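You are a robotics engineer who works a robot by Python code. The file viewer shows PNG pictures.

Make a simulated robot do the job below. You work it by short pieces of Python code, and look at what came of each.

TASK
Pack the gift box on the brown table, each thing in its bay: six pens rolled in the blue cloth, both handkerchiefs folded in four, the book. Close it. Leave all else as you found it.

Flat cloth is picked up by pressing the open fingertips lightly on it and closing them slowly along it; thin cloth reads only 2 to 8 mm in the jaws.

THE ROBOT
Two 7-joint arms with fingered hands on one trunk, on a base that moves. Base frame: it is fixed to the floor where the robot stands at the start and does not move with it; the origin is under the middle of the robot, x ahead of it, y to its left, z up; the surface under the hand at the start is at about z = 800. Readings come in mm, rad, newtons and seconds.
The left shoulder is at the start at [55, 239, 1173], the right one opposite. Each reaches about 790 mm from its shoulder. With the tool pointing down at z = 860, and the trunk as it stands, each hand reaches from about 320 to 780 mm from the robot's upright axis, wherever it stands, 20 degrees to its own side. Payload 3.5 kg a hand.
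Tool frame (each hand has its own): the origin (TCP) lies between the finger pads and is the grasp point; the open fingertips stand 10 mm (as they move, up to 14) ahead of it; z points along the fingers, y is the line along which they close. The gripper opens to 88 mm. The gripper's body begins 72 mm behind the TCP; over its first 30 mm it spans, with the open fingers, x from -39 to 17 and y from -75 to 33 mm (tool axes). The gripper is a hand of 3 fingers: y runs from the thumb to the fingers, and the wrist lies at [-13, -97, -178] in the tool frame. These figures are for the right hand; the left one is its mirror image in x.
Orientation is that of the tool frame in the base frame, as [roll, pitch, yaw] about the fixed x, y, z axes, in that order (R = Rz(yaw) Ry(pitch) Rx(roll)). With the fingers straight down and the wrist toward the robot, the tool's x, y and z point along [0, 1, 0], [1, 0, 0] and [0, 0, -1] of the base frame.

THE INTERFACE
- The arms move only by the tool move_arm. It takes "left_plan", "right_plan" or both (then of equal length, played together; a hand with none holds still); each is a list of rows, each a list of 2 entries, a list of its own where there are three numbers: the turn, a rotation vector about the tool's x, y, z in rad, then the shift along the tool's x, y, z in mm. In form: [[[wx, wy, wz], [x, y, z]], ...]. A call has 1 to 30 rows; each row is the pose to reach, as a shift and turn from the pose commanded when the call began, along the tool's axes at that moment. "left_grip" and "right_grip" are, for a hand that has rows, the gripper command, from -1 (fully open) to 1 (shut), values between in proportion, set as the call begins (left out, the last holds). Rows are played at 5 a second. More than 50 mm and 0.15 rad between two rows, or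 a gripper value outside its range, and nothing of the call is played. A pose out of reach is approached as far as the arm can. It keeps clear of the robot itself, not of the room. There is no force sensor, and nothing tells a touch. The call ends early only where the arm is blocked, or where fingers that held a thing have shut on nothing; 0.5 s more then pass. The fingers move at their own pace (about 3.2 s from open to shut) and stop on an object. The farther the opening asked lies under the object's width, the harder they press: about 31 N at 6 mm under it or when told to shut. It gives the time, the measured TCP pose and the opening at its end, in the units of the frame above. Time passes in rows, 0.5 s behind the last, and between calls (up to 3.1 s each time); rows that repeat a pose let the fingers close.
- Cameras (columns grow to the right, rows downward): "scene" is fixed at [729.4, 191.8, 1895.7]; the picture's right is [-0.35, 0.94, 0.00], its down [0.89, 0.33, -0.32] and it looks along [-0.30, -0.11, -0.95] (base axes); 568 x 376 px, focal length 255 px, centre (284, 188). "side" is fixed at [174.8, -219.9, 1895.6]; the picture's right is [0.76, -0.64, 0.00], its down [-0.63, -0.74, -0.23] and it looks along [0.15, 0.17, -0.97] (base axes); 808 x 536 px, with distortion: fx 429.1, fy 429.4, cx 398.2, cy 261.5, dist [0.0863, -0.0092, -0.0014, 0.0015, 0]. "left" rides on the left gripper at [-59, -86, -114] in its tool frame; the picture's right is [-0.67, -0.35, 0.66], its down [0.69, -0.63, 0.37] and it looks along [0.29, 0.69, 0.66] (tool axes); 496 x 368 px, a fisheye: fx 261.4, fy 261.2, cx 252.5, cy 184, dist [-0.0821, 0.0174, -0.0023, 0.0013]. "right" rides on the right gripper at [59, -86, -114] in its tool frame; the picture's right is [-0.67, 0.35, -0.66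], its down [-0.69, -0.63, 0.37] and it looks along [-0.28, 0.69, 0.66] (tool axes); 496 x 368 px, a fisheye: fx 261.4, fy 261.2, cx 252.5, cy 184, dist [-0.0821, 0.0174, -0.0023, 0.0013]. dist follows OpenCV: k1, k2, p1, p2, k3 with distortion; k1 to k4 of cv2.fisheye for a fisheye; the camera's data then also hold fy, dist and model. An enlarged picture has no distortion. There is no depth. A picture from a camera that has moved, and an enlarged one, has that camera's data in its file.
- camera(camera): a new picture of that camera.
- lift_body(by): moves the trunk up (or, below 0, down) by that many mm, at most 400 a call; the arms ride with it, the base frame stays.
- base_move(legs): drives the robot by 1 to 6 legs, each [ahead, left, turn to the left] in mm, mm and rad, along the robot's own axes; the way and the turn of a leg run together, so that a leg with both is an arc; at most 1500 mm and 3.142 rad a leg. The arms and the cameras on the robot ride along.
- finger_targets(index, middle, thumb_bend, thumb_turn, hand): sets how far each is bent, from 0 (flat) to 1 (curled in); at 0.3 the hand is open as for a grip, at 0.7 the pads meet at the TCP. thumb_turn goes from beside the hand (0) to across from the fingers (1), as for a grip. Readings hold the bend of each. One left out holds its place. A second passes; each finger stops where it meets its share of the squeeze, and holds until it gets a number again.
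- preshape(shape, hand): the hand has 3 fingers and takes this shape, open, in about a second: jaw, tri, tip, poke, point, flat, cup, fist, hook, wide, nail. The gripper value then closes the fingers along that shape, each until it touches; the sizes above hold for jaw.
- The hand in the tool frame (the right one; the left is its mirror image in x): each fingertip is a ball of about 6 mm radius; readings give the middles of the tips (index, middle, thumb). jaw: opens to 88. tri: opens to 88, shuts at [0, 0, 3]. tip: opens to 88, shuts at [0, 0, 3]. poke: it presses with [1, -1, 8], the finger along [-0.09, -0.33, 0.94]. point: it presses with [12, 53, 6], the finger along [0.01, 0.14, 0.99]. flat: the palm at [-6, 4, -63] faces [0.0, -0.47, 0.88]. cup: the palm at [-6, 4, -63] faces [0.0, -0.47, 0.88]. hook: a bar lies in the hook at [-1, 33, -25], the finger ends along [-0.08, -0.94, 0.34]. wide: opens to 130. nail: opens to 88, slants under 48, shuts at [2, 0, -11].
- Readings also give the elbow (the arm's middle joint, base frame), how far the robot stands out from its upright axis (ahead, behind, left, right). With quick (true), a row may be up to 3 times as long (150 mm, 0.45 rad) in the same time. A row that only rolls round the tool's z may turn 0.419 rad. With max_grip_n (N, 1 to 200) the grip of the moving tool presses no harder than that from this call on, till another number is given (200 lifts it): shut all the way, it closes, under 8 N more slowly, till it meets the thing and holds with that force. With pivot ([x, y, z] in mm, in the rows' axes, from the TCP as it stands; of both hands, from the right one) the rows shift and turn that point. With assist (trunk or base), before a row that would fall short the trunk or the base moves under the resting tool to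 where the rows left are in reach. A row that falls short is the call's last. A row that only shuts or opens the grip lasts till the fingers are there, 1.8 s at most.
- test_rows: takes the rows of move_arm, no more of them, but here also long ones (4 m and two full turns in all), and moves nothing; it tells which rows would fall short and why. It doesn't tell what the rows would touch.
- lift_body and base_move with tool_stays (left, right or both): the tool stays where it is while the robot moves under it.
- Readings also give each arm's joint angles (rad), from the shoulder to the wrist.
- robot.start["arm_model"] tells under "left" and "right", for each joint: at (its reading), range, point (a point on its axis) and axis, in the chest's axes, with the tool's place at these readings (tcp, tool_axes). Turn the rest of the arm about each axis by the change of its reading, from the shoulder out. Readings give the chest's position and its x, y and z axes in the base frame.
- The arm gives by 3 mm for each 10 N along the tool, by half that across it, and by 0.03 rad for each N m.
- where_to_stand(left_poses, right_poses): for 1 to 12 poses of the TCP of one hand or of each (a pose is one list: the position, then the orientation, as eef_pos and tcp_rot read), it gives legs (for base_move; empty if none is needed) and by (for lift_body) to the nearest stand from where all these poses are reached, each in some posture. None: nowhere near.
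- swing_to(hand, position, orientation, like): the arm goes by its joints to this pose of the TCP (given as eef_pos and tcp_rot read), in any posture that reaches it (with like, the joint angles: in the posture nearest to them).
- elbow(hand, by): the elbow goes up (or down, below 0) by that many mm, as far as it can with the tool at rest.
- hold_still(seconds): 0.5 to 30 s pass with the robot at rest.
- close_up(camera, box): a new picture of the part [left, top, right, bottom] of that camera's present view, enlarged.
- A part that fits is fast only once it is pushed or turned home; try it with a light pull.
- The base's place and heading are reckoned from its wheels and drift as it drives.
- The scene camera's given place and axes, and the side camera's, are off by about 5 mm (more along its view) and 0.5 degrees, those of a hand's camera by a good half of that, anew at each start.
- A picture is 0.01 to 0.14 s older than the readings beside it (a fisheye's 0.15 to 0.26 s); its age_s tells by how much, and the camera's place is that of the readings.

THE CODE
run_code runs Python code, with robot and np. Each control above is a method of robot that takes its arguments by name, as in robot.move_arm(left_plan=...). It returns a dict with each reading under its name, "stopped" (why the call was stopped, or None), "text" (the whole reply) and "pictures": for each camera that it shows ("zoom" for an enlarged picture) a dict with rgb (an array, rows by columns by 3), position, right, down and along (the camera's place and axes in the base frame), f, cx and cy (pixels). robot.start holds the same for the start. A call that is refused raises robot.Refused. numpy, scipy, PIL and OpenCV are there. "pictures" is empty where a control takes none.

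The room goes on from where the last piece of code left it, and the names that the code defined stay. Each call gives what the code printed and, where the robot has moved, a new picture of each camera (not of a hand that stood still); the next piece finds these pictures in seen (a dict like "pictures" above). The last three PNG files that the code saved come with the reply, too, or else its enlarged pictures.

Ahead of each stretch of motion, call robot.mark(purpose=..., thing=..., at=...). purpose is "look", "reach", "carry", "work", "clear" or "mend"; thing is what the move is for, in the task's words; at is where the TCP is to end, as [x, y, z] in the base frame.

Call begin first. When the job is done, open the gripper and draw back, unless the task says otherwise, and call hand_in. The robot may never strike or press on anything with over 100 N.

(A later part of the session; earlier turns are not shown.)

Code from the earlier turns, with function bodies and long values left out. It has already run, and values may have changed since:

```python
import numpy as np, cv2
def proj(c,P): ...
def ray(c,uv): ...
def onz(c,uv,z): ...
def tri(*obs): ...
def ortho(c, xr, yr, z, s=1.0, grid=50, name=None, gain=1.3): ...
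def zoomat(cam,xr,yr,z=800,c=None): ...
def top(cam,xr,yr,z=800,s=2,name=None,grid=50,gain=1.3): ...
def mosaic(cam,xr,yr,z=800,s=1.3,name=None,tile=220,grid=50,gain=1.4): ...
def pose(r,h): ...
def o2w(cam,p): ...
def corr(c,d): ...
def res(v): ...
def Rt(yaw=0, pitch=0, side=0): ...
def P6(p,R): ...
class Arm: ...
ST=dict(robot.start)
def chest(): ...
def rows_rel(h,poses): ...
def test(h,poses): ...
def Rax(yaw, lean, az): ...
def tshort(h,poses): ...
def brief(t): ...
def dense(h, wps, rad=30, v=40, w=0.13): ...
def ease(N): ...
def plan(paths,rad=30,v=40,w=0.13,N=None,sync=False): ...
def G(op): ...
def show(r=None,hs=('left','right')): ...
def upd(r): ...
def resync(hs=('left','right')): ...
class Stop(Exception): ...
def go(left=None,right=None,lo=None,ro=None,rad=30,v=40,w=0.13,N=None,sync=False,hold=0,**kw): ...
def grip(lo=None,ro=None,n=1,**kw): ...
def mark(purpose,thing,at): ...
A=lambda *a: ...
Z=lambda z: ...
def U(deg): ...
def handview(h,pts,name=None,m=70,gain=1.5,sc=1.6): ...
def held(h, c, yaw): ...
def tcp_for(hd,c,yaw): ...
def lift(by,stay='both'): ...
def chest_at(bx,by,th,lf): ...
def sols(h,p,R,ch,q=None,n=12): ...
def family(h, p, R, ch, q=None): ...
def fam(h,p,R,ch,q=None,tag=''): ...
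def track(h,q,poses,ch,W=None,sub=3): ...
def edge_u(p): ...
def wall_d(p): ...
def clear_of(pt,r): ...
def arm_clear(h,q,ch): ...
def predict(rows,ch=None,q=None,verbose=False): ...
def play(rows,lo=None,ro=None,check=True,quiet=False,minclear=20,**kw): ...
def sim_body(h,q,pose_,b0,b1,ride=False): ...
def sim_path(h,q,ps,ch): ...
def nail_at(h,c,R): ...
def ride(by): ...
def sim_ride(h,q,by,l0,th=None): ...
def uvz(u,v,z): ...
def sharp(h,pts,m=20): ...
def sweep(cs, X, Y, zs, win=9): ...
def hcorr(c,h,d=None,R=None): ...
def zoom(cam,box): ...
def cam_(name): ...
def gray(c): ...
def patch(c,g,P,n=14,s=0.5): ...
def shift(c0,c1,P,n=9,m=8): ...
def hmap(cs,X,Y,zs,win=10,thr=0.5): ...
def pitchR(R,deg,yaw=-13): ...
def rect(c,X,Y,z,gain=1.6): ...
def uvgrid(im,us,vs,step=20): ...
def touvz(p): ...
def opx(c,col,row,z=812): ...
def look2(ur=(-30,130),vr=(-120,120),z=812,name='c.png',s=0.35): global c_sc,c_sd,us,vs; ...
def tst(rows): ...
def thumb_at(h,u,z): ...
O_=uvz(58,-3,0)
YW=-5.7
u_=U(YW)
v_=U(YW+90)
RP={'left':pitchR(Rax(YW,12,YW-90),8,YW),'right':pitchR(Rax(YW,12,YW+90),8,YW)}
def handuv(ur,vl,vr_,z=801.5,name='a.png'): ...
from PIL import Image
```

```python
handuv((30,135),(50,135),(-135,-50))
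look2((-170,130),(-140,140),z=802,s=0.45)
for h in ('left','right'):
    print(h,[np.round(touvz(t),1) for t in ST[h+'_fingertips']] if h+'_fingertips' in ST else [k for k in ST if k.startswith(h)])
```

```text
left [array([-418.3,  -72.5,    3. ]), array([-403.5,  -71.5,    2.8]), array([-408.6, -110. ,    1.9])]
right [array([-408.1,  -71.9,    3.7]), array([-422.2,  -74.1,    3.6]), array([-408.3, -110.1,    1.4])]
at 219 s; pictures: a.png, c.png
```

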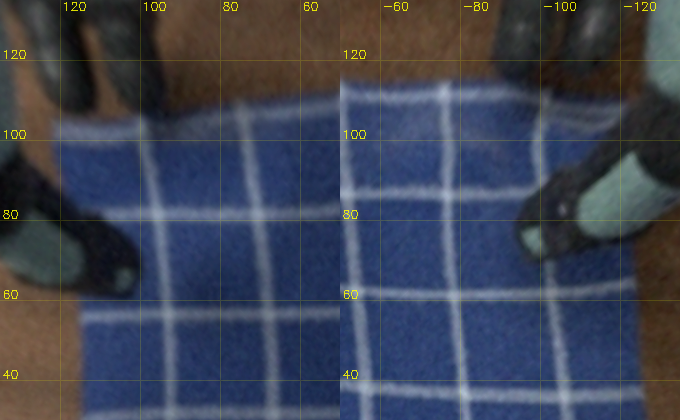

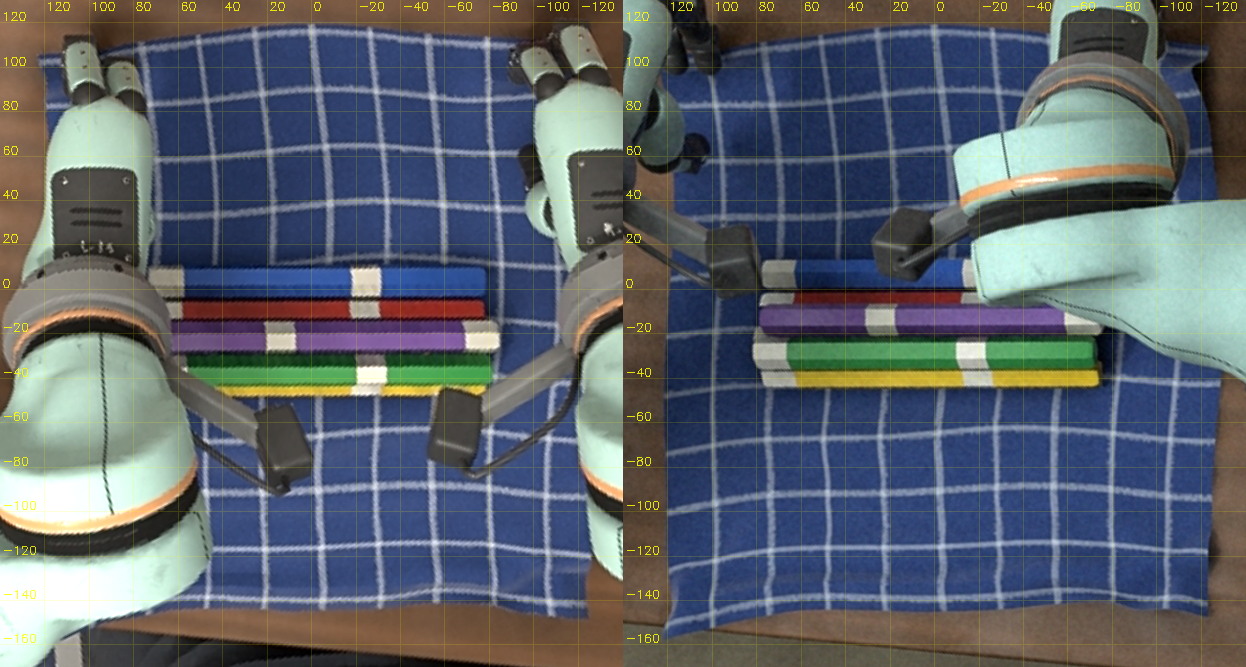

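```python
mark('reach','blue cloth',uvz(80,98,809.5))
go(left=[(uvz(80,98,809.7),None,12)],right=[(uvz(86,-94,809.2),None,12)],hold=1)
grip(0,0,n=8,max_grip_n=7)
grip(0,0,n=1,max_grip_n=15)
handuv((30,135),(50,135),(-135,-50),z=805)
```

```text
left p [506.8 139.5 810.1] err [-0.4 -0.1  0.4] rot 0.004 open 26.1 elbow [224.0, 380.0, 964.0] q [0.62, 0.64, -0.73, 1.82, 0.78, -1.52, 1.32] 
    tips [[525.5, 131.9, 807.1], [526.6, 146.7, 807.3], [488.1, 141.7, 808.2]]
right p [493.8 -51.9 810.3] err [-0.3  0.1  1.1] rot 0.004 open 25.4 elbow [248.0, -300.0, 951.0] q [0.75, 0.36, -0.87, 1.7, 0.7, -1.83, 1.72] 
    tips [[512.4, -48.8, 805.6], [511.2, -62.5, 806.9], [474.9, -49.5, 808.9]]
t 220.5 stopped None chest [4.6, 0.2, 1177.6]
left p [506.7 139.4 811.1] err [-0.5 -0.2  1.4] rot 0.004 open 0.0 elbow [225.0, 380.0, 964.0] q [0.62, 0.64, -0.73, 1.82, 0.78, -1.53, 1.32] 
    tips [[509.3, 132.6, 807.1], [508.4, 148.4, 806.2], [499.4, 139.9, 806.6]]
right p [493.6 -51.7 810.3] err [-0.5  0.3  1.1] rot 0.005 open 0.0 elbow [248.0, -300.0, 951.0] q [0.75, 0.36, -0.87, 1.7, 0.71, -1.83, 1.72] 
    tips [[492.8, -45.8, 807.9], [491.4, -59.8, 807.3], [489.5, -53.3, 807.1]]
t 224.0 stopped None chest [4.3, 0.3, 1177.6]
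left p [506.7 139.3 810.9] err [-0.5 -0.3  1.2] rot 0.004 open 0.0 elbow [225.0, 380.0, 964.0] q [0.62, 0.64, -0.73, 1.82, 0.78, -1.53, 1.32] 
    tips [[509.3, 132.5, 806.9], [508.9, 146.7, 807.5], [500.2, 140.2, 807.0]]
right p [493.5 -52.1 809.9] err [-0.6 -0.1  0.7] rot 0.005 open 0.0 elbow [248.0, -300.0, 951.0] q [0.75, 0.36, -0.87, 1.7, 0.71, -1.83, 1.72] 
    tips [[495.2, -47.6, 806.3], [489.8, -60.9, 806.1], [491.4, -53.6, 806.9]]
t 224.6 stopped None chest [4.4, 0.1, 1177.6]
at 225 s; pictures: scene, right, left, side, a.png
```

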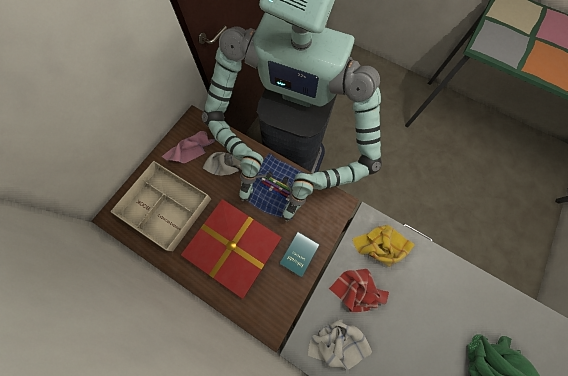

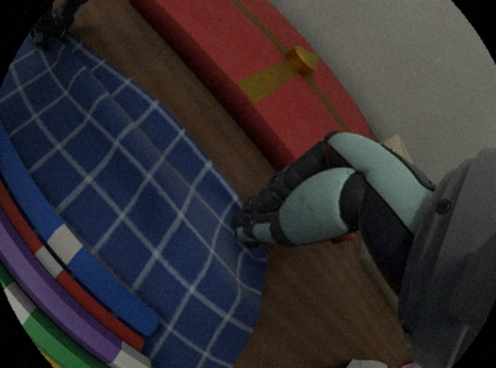

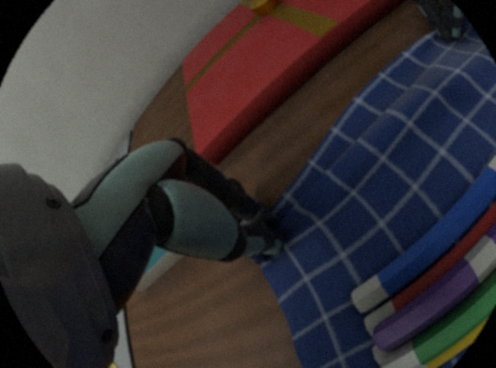

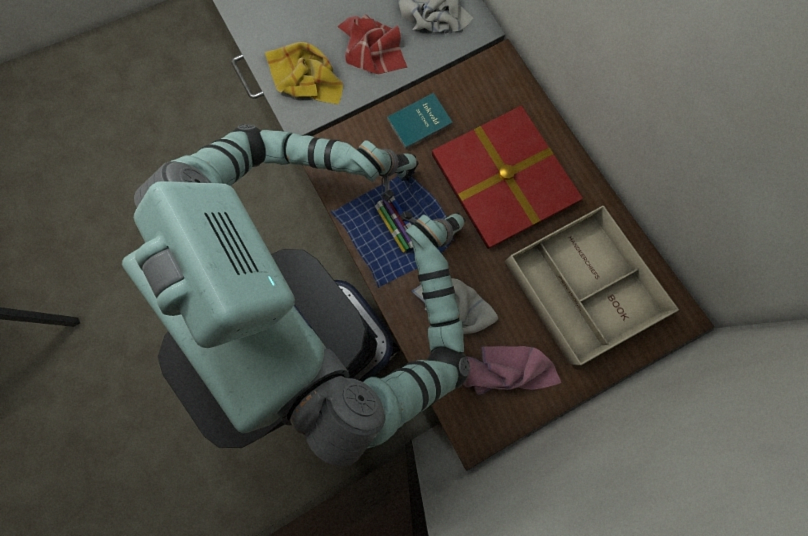

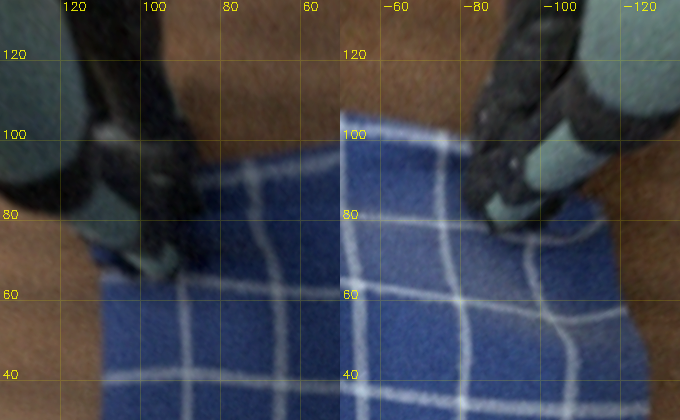

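```python
mark('work','blue cloth',uvz(50,98,858))
def arc(r,a0,a1,v,n=4,uc=13,zc=806): return [(uvz(uc+r*np.cos(a),v,zc+r*np.sin(a)),None,16) for a in np.radians(np.linspace(a0,a1,n))]
go(left=[(uvz(74,98,826),None,14),(uvz(50,98,856),None,16)],right=[(uvz(79,-94,828),None,14),(uvz(53,-94,860),None,16)],sync=True)
look2((-170,130),(-140,140),z=815,s=0.45)
a=cam_('left')['rgb'];b=cam_('right')['rgb']
Image.fromarray(np.clip(np.hstack([a,b])*1.5,0,255).astype(np.uint8)).resize((1488,552),Image.LANCZOS).save('a.png')
```

```text
left p [477.1 142.3 855.9] err [-0.2 -0.3 -0.1] rot 0.004 open 0.0 elbow [218.0, 394.0, 969.0] q [0.6, 0.68, -0.67, 2.03, 0.9, -1.74, 1.42] 
    tips [[477.8, 135.6, 851.1], [479.3, 149.7, 852.5], [470.6, 143.2, 852.0]]
right p [461.2 -48.9 859.8] err [-0.  -0.1 -0.2] rot 0.004 open 0.0 elbow [238.0, -294.0, 942.0] q [0.7, 0.32, -0.79, 1.91, 0.83, -2.14, 1.82] 
    tips [[465.2, -43.7, 855.7], [461.8, -58.1, 857.0], [458.1, -49.6, 856.4]]
t 227.1 stopped None chest [4.9, 0.3, 1177.5]
at 228 s; pictures: scene, right, left, side, c.png, a.png
```

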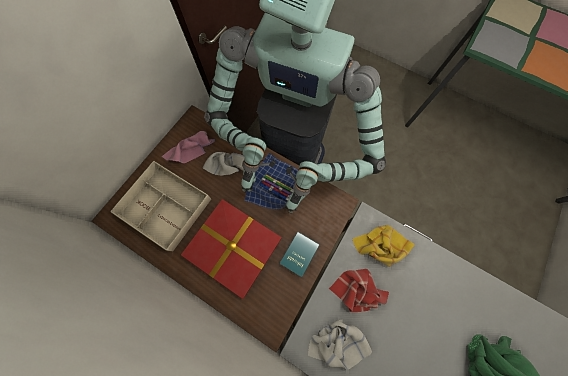

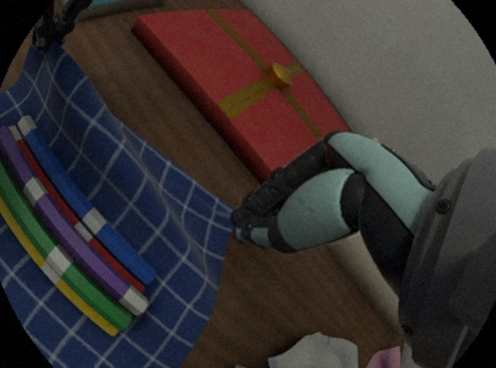

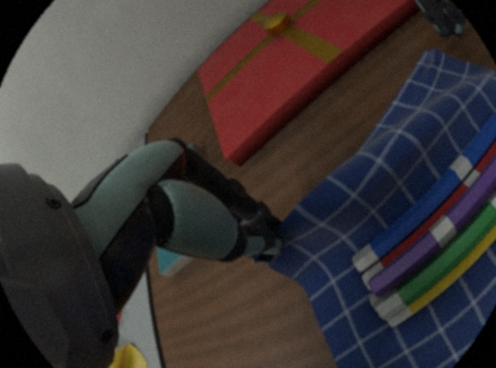

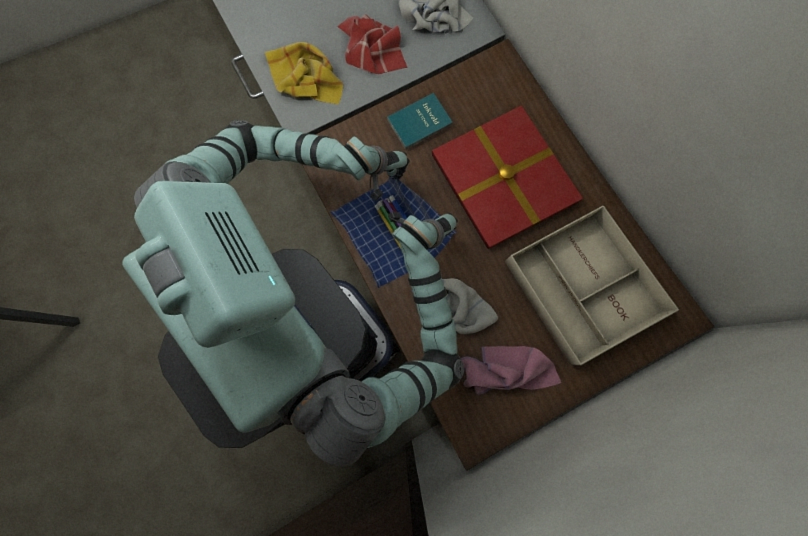

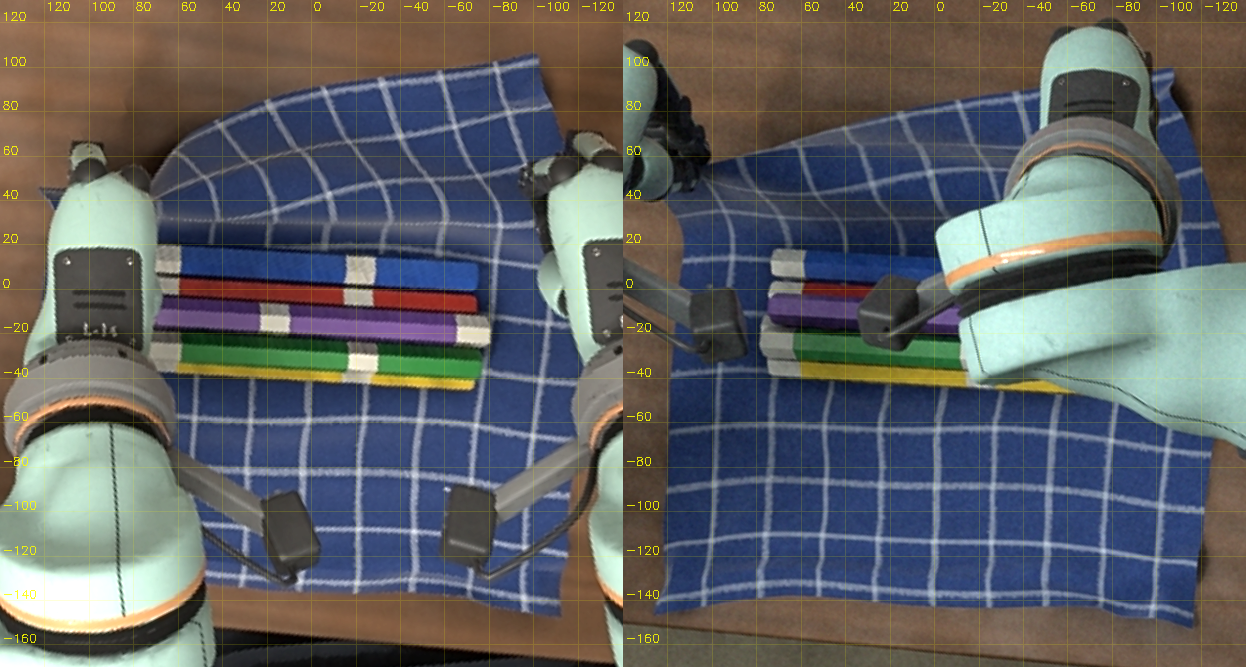

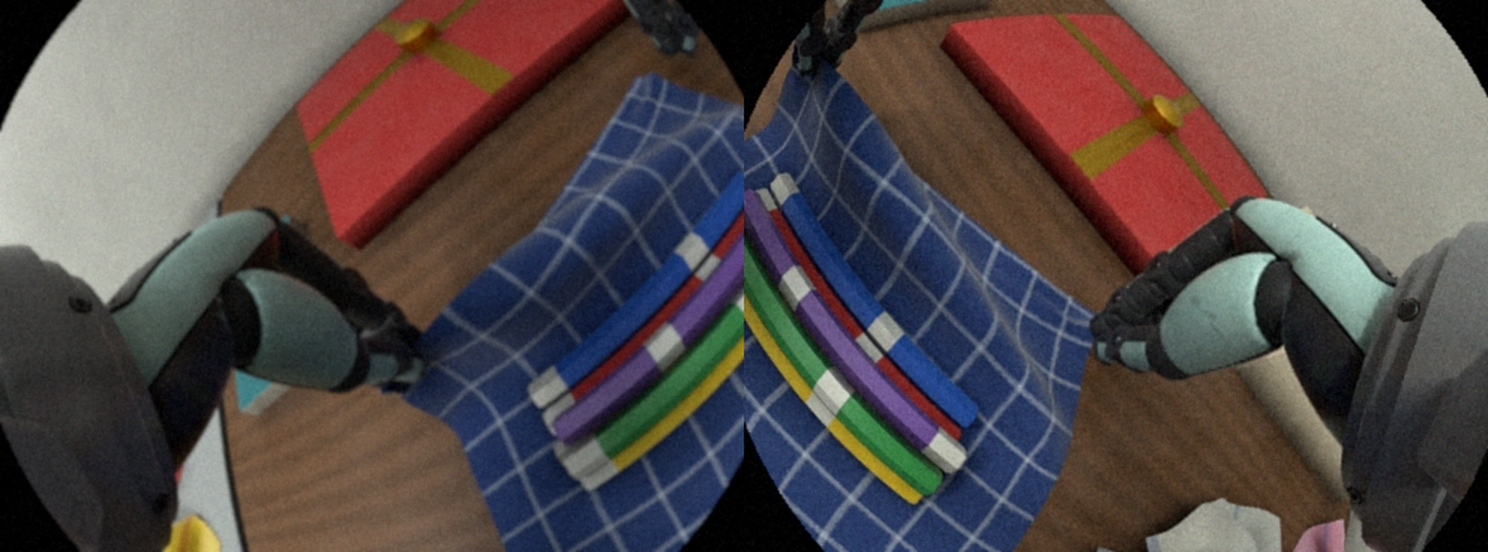

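```python
us2=np.arange(125,-10,-.33); vs2=np.arange(60,-135,-.33); UU,VV=np.meshgrid(us2,vs2,indexing='ij')
X=O_[0]+UU*u_[0]+VV*v_[0]; Y=O_[1]+UU*u_[1]+VV*v_[1]
c1=zoomat('scene',[X.min(),X.max()],[Y.min(),Y.max()],805)
pts=[uvz(u,v,805) for u in(0,120) for v in(50,-130)]
c2=handview('right',pts,'b.png',m=30)
c3=handview('left',pts,'a.png',m=30)
zb,bs,col=hmap([c1,c2],X,Y,np.arange(798,845,1.),win=18,thr=0.3)
Image.fromarray(np.hstack([uvgrid(rect(c1,X,Y,803),us2,vs2),uvgrid(rect(c2,X,Y,803),us2,vs2),uvgrid(col,us2,vs2)])).save('c.png')
for v in (-20,-40,-60,-80,-95):
    j=np.argmin(abs(vs2-v)); print(v,[(u,int(zb[np.argmin(abs(us2-u)),j])) for u in range(30,110,10)])
```

```text
-20 [(30, 821), (40, 798), (50, 831), (60, 839), (70, 827), (80, 802), (90, 803), (100, 842)]
-40 [(30, 821), (40, 832), (50, 828), (60, 799), (70, 828), (80, 827), (90, 803), (100, 837)]
-60 [(30, 818), (40, 806), (50, 814), (60, 843), (70, 803), (80, 828), (90, 831), (100, 832)]
-80 [(30, 817), (40, 842), (50, 807), (60, 844), (70, 802), (80, 825), (90, 838), (100, 821)]
-95 [(30, 815), (40, 844), (50, 803), (60, 840), (70, 830), (80, 803), (90, 798), (100, 803)]
at 228 s; pictures: b.png, a.png, c.png
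```

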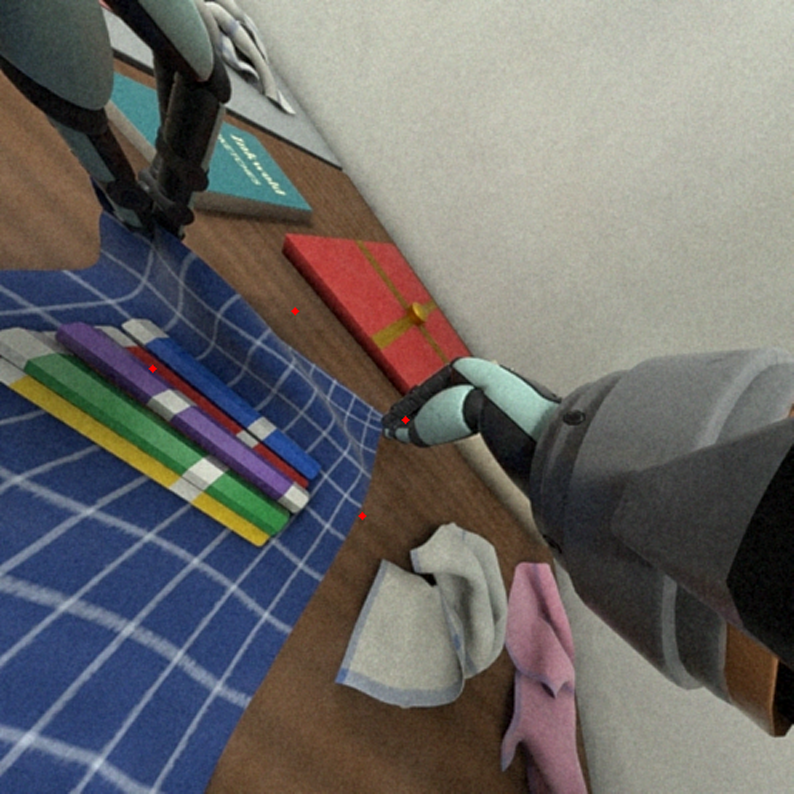

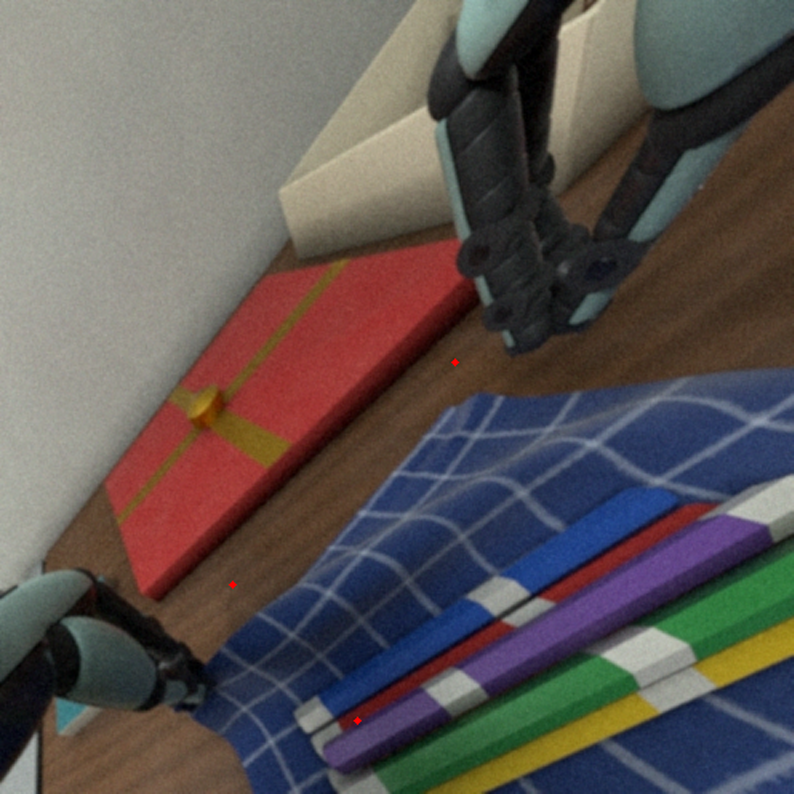

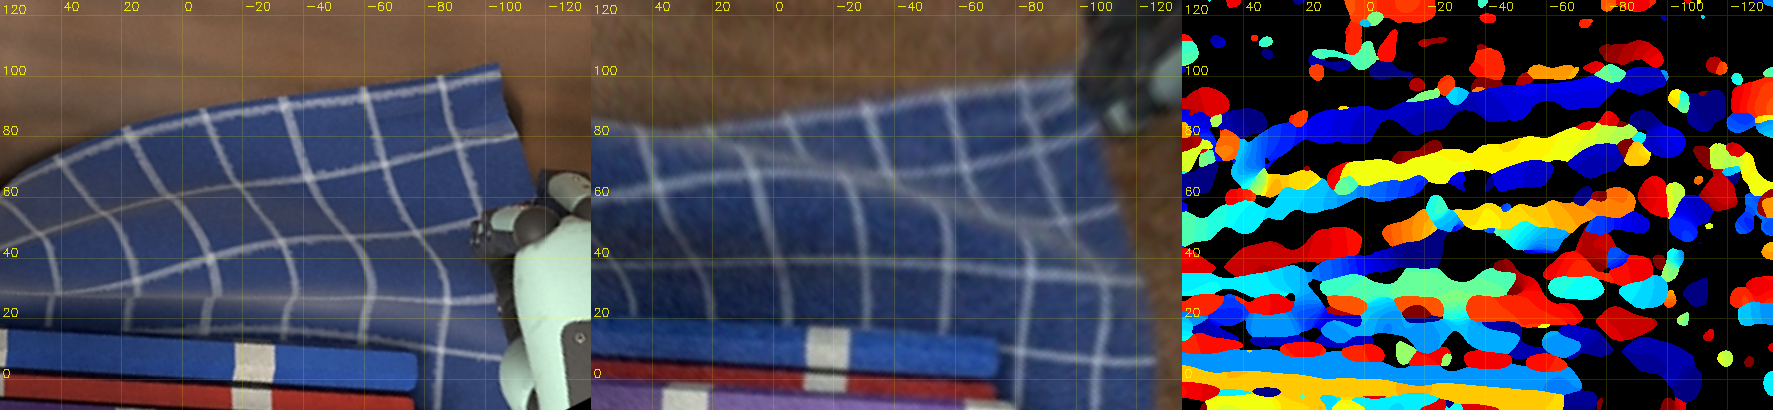

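```python
mark('mend','blue cloth',uvz(73,-82,809))
go(right=[(uvz(71,-84,836),Rt(-5.7,3.5),10),(uvz(72,-82,822),Rt(-5.7,3.5),8)],left=[(uvz(56,98,846),None,8)],ro=28,N=7)
handuv((10,125),(50,135),(-135,-30),z=802)
```

```text
left p [483.3 142.1 846. ] err [0.  0.1 0. ] rot 0.004 open 0.0 elbow [218.0, 391.0, 968.0] q [0.6, 0.67, -0.68, 1.98, 0.87, -1.7, 1.4] 
    tips [[484.0, 135.4, 841.2], [485.5, 149.5, 842.6], [476.8, 143.0, 842.1]]
right p [481.3 -38.9 821.5] err [-0.  -0.2 -0.5] rot 0.002 open 26.9 elbow [245.0, -295.0, 948.0] q [0.74, 0.34, -0.91, 1.77, 0.65, -1.89, 1.8] 
    tips [[501.3, -35.3, 819.7], [500.6, -49.7, 819.8], [461.5, -37.4, 817.3]]
t 230.3 stopped None chest [4.8, 0.4, 1178.0]
at 230 s; pictures: scene, right, left, side, a.png
```

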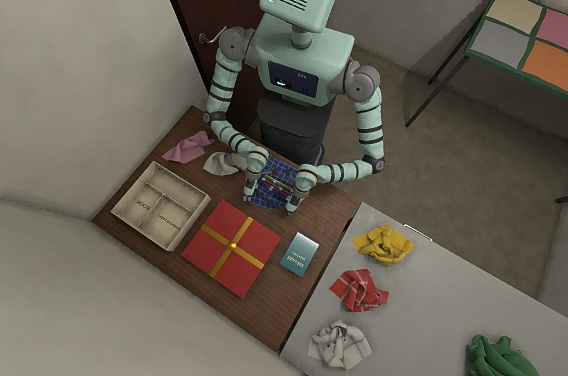

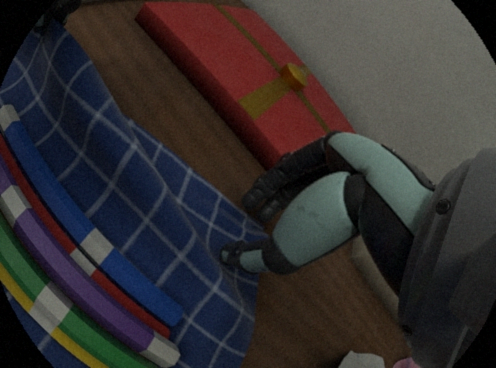

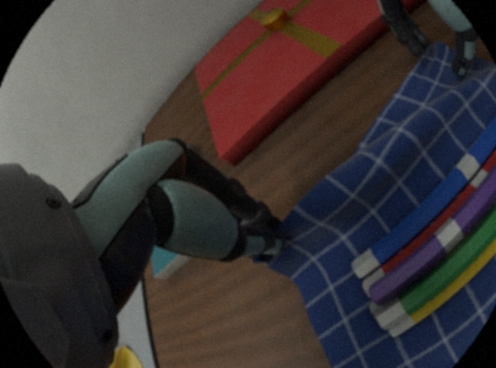

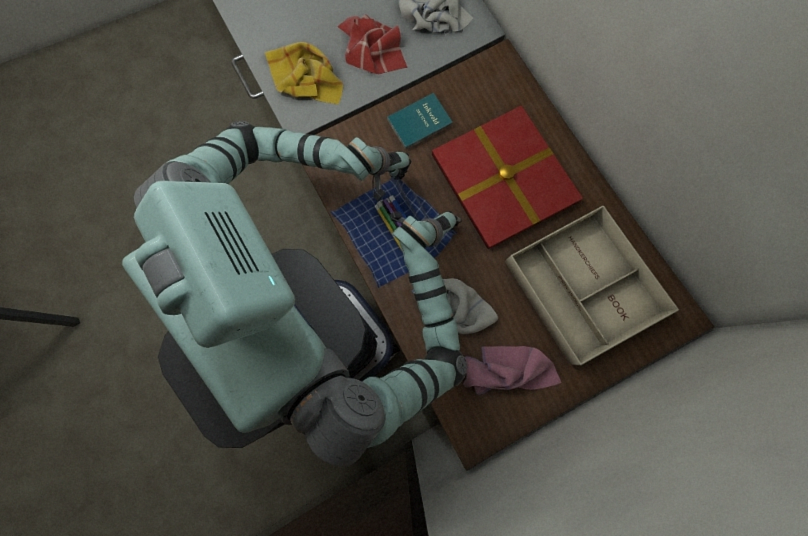

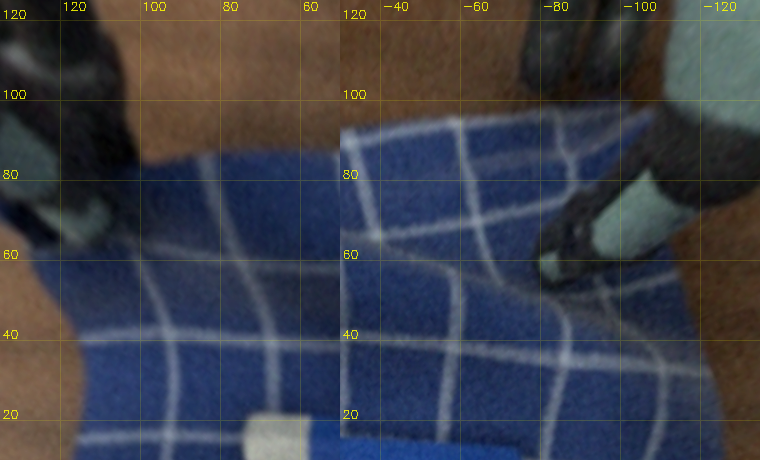

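```python
go(right=[(uvz(71,-82,808.3),Rt(-5.7,1.8),8)],hold=1)
grip(ro=0,n=8,max_grip_n=7)
handuv((10,125),(50,135),(-135,-30),z=805)
z=handview('left',[uvz(40,-82,803),uvz(100,-82,830)],'b.png',m=20)
```

```text
right p [480.6 -38.8 810.6] err [ 0.3 -0.2  2.3] rot 0.003 open 27.7 elbow [244.0, -294.0, 947.0] q [0.74, 0.34, -0.91, 1.73, 0.66, -1.86, 1.78] 
    tips [[500.5, -35.2, 808.2], [499.8, -49.6, 808.3], [460.7, -37.2, 807.0]]
t 231.3 stopped None chest [4.4, 0.3, 1178.0]
right p [480.4 -38.6 811.1] err [0.1 0.  2.8] rot 0.003 open 0.0 elbow [244.0, -294.0, 947.0] q [0.74, 0.34, -0.92, 1.73, 0.66, -1.86, 1.79] 
    tips [[481.5, -34.0, 807.0], [482.2, -47.6, 807.4], [475.6, -38.1, 806.8]]
t 234.6 stopped None chest [4.0, 0.3, 1178.0]
at 235 s; pictures: scene, right, side, a.png, b.png
```

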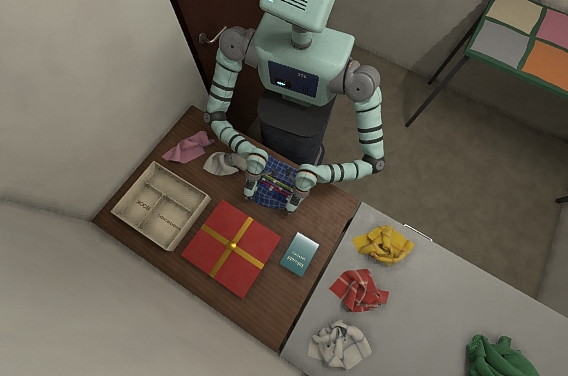

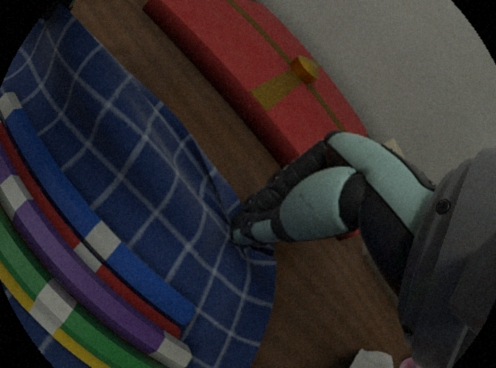

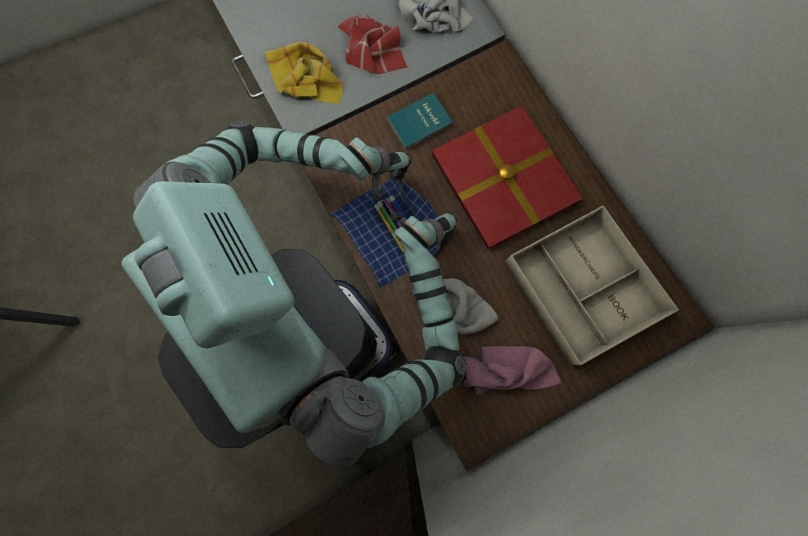

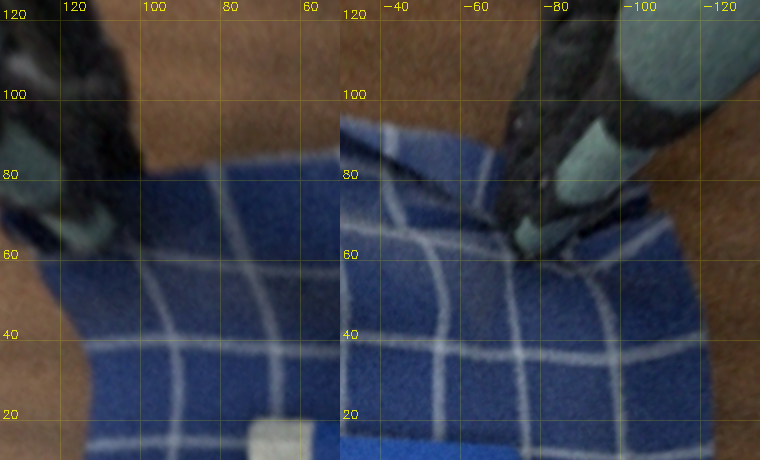

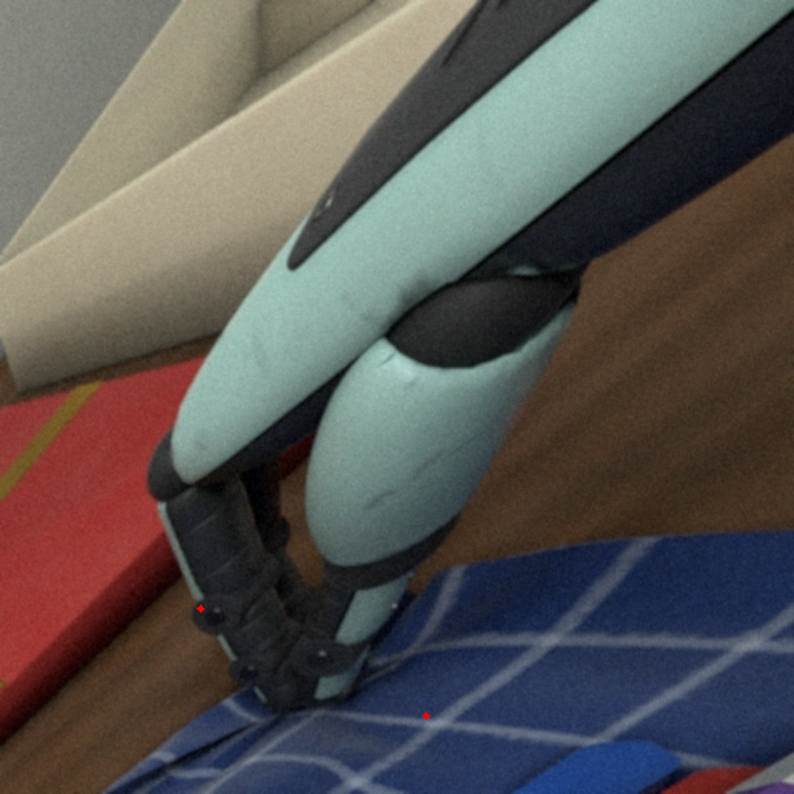

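```python
mark('work','blue cloth',uvz(42,-86,860))
grip(ro=0,n=1,max_grip_n=15,quiet=True)
go(left=[(uvz(50,97,853),None,6),(uvz(42,96,860),None,8)],right=[(uvz(66,-83,828),None,12),(uvz(42,-86,860),Rt(-5.7,0),16)],sync=True)
look2((-170,130),(-140,140),z=815,s=0.45)
a=cam_('left')['rgb'];b=cam_('right')['rgb']
Image.fromarray(np.clip(np.hstack([a,b])*1.5,0,255).astype(np.uint8)).resize((1488,552),Image.LANCZOS).save('a.png')
```

```text
left p [469.3 141.7 859.9] err [ 0.1  0.3 -0.1] rot 0.004 open 0.0 elbow [215.0, 395.0, 968.0] q [0.59, 0.68, -0.66, 2.06, 0.91, -1.78, 1.44] 
    tips [[470.5, 135.5, 856.2], [471.5, 149.1, 856.5], [462.8, 142.6, 856.0]]
right p [451.3 -39.5 860. ] err [0.2 0.2 0. ] rot 0.004 open 0.0 elbow [236.0, -286.0, 938.0] q [0.7, 0.3, -0.81, 1.92, 0.83, -2.18, 1.86] 
    tips [[453.5, -32.7, 856.3], [450.3, -49.7, 857.4], [450.8, -41.5, 858.2]]
t 237.1 stopped None chest [4.7, 0.4, 1178.0]
at 238 s; pictures: scene, right, left, side, c.png, a.png
```

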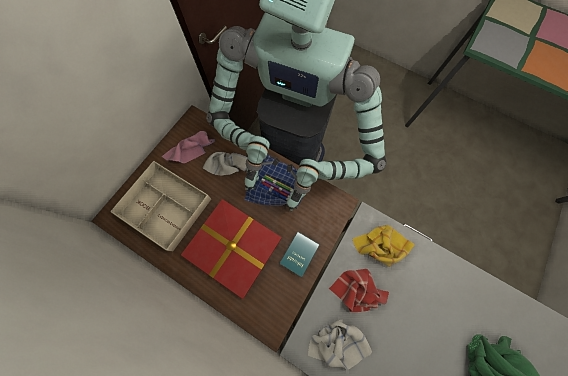

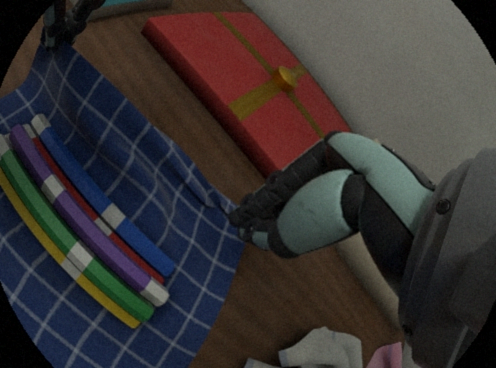

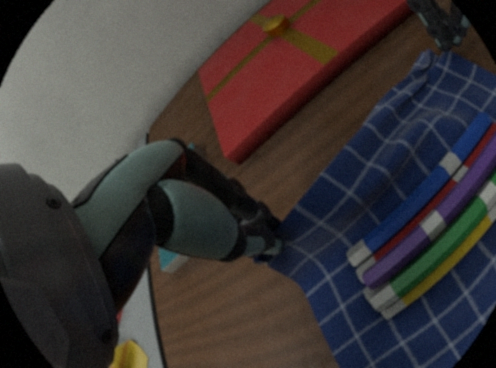

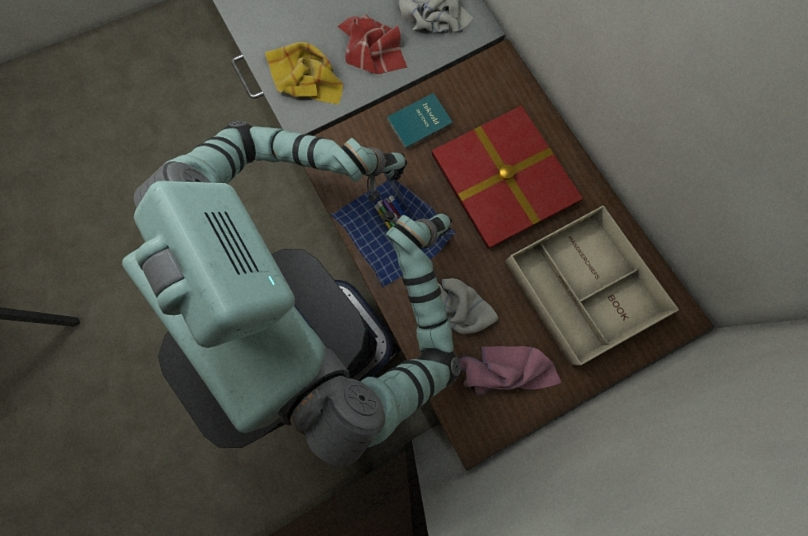

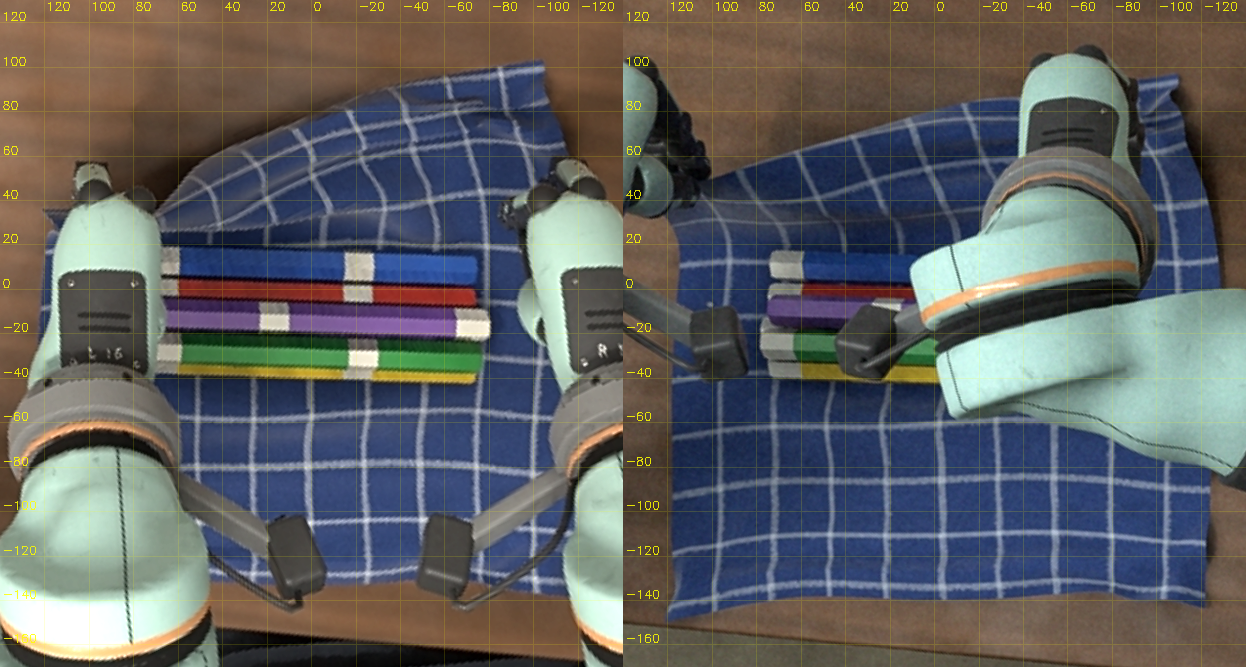

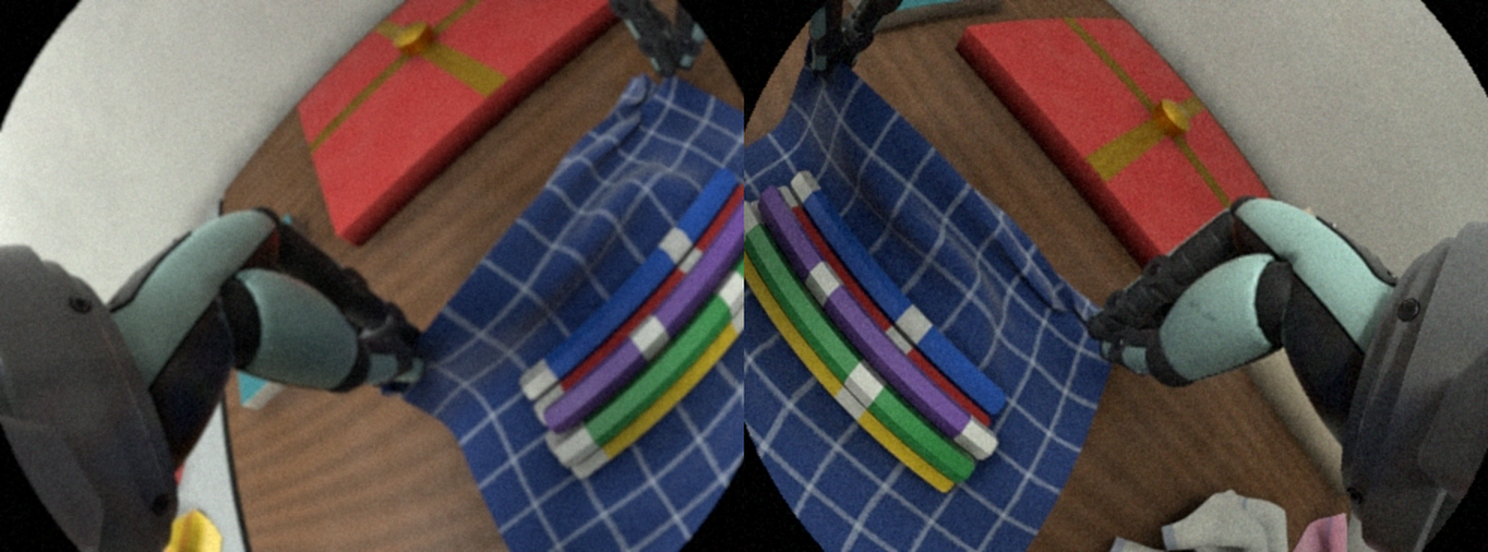

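```python
pts=[uvz(u,v,805) for u in(50,105) for v in(10,-110)]
zr=handview('right',pts,'b.png',m=16,gain=1.9)
zl=handview('left',pts,'a.png',m=16,gain=1.9)
zs=zoomat('scene',[430,530],[-80,70],805)
Image.fromarray(np.clip(zs['rgb']*1.5,0,255).astype(np.uint8)).resize((int(zs['rgb'].shape[1]*1.6),int(zs['rgb'].shape[0]*1.6)),Image.BICUBIC).save('c.png')
print(zr['rgb'].shape,zl['rgb'].shape,zs['rgb'].shape)
for h in('left','right'): print(h,ST[h+'_fingertips'],[ (k,ST[k]) for k in ST if k.startswith(h) and 'bend' in k or k.startswith(h) and 'finger' in k and 'tips' not in k])
print(ST['text'][:2500])
```

```text
(496, 496, 3) (496, 496, 3) (376, 568, 3)
left [[-6.0, 1.8, 3.7], [7.6, 1.4, 3.4], [0.2, -6.6, 3.9]] [('left_bend', [0.7, 0.71, 0.7, 1.0])]
right [[7.0, 1.5, 3.7], [-10.2, 0.0, 2.6], [-2.0, -0.3, 1.8]] [('right_bend', [0.7, 0.71, 0.7, 1.0])]
clock: 237.1
left_eef_pos: [469.3, 141.7, 859.9]
left_tcp_rot: [3.14, 0.002, 1.468]
left_opening: 0.0
left_shape: jaw
left_bend: [0.7, 0.71, 0.7, 1.0]
left_fingertips: [[-6.0, 1.8, 3.7], [7.6, 1.4, 3.4], [0.2, -6.6, 3.9]]
left_joint angles: [0.586, 0.682, -0.665, 2.061, 0.911, -1.777, 1.445]
left_elbow: [215.0, 395.0, 968.0]
right_eef_pos: [451.3, -39.5, 860.0]
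right_tcp_rot: [3.14, 0.002, 1.475]
right_opening: 0.0
right_shape: jaw
right_bend: [0.7, 0.71, 0.7, 1.0]
right_fingertips: [[7.0, 1.5, 3.7], [-10.2, 0.0, 2.6], [-2.0, -0.3, 1.8]]
right_joint angles: [0.696, 0.298, -0.812, 1.92, 0.826, -2.178, 1.855]
right_elbow: [236.0, -286.0, 938.0]
left joints allow a turn about the tool's z of: [5.236, -1.222]
right joints allow a turn about the tool's z of: [0.698, -5.585]
trunk travel left (down, up): [-251.0, 203.0]
robot x, y, heading: [1.6, -1.4, -0.01]
stands out: [500.0, 230.0, 470.0, 350.0]
chest position: [4.7, 0.4, 1178.0]
chest axes: [[0.9937, -0.0138, -0.1114], [0.0138, 0.9999, -0.0004], [0.1114, -0.0012, 0.9938]]
at 239 s; pictures: b.png, a.png, c.png
```

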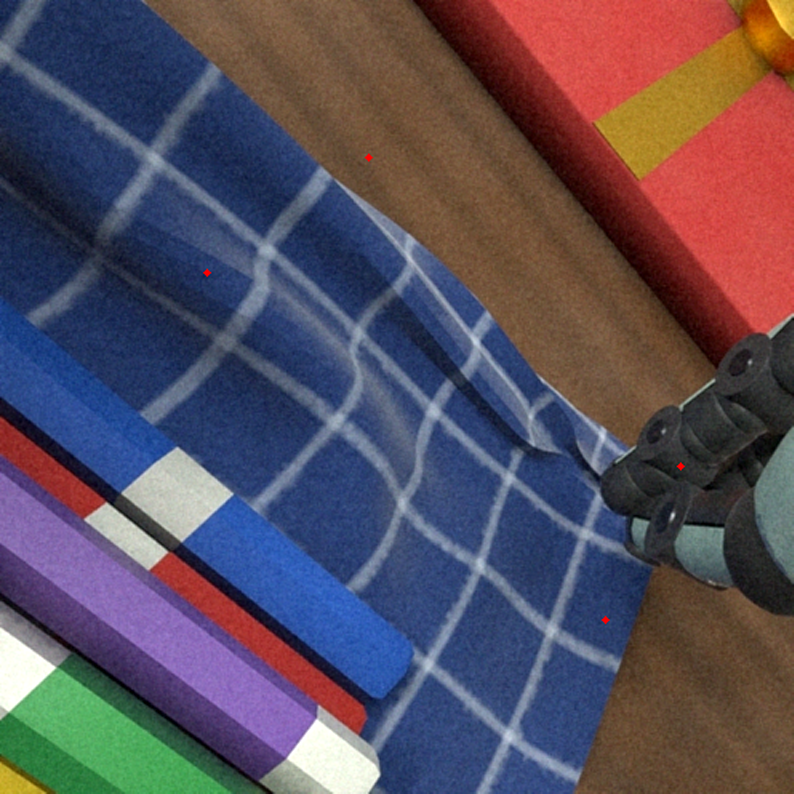

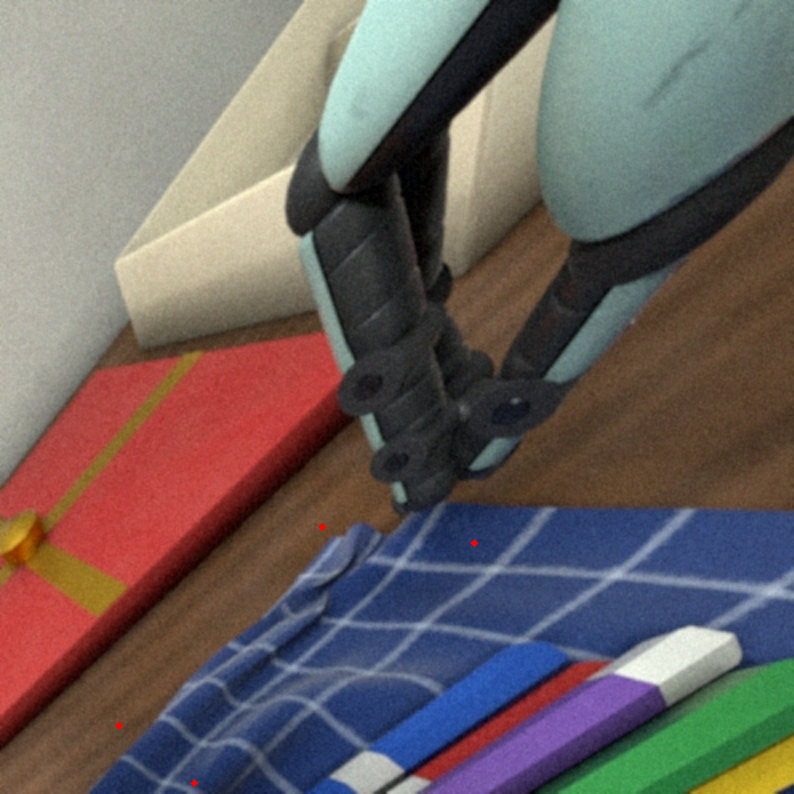

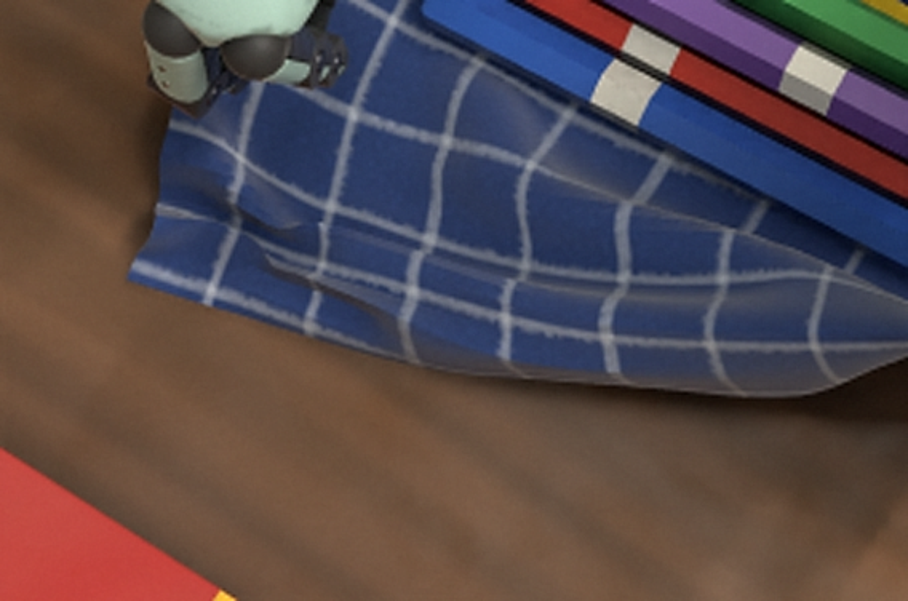

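```python
def dy(h):
    t=np.array(ST[h+'_fingertips']); return round((t[0,1]+t[1,1])/2-t[2,1],1), round(abs(t[0,0]-t[1,0]),1)
mark('mend','blue cloth',uvz(72,-82,809))
go(right=[(uvz(68,-83,838),Rt(-5.7,1.5),10),(uvz(72,-82,822),Rt(-5.7,1.5),8),(uvz(72,-82,808.8),Rt(-5.7,1.5),6)],left=[(uvz(50,97,850),None,8)],ro=30,N=9,hold=1,max_grip_n=15)
handuv((10,125),(50,135),(-135,-30),z=803)
```

```text
left p [476.9 142.  850.1] err [-0.3  0.4  0.1] rot 0.004 open 0.0 elbow [216.0, 392.0, 967.0] q [0.59, 0.67, -0.67, 2.01, 0.88, -1.72, 1.41] 
    tips [[478.1, 135.8, 846.4], [479.1, 149.4, 846.7], [470.4, 142.9, 846.2]]
right p [481.1 -38.4 810.7] err [-0.2  0.3  1.9] rot 0.004 open 29.6 elbow [246.0, -294.0, 948.0] q [0.74, 0.34, -0.92, 1.73, 0.68, -1.86, 1.79] 
    tips [[502.8, -35.7, 807.4], [500.4, -50.4, 808.8], [459.9, -36.7, 807.2]]
t 241.5 stopped None chest [4.1, 0.4, 1177.9]
at 241 s; pictures: scene, right, left, side, a.png
```

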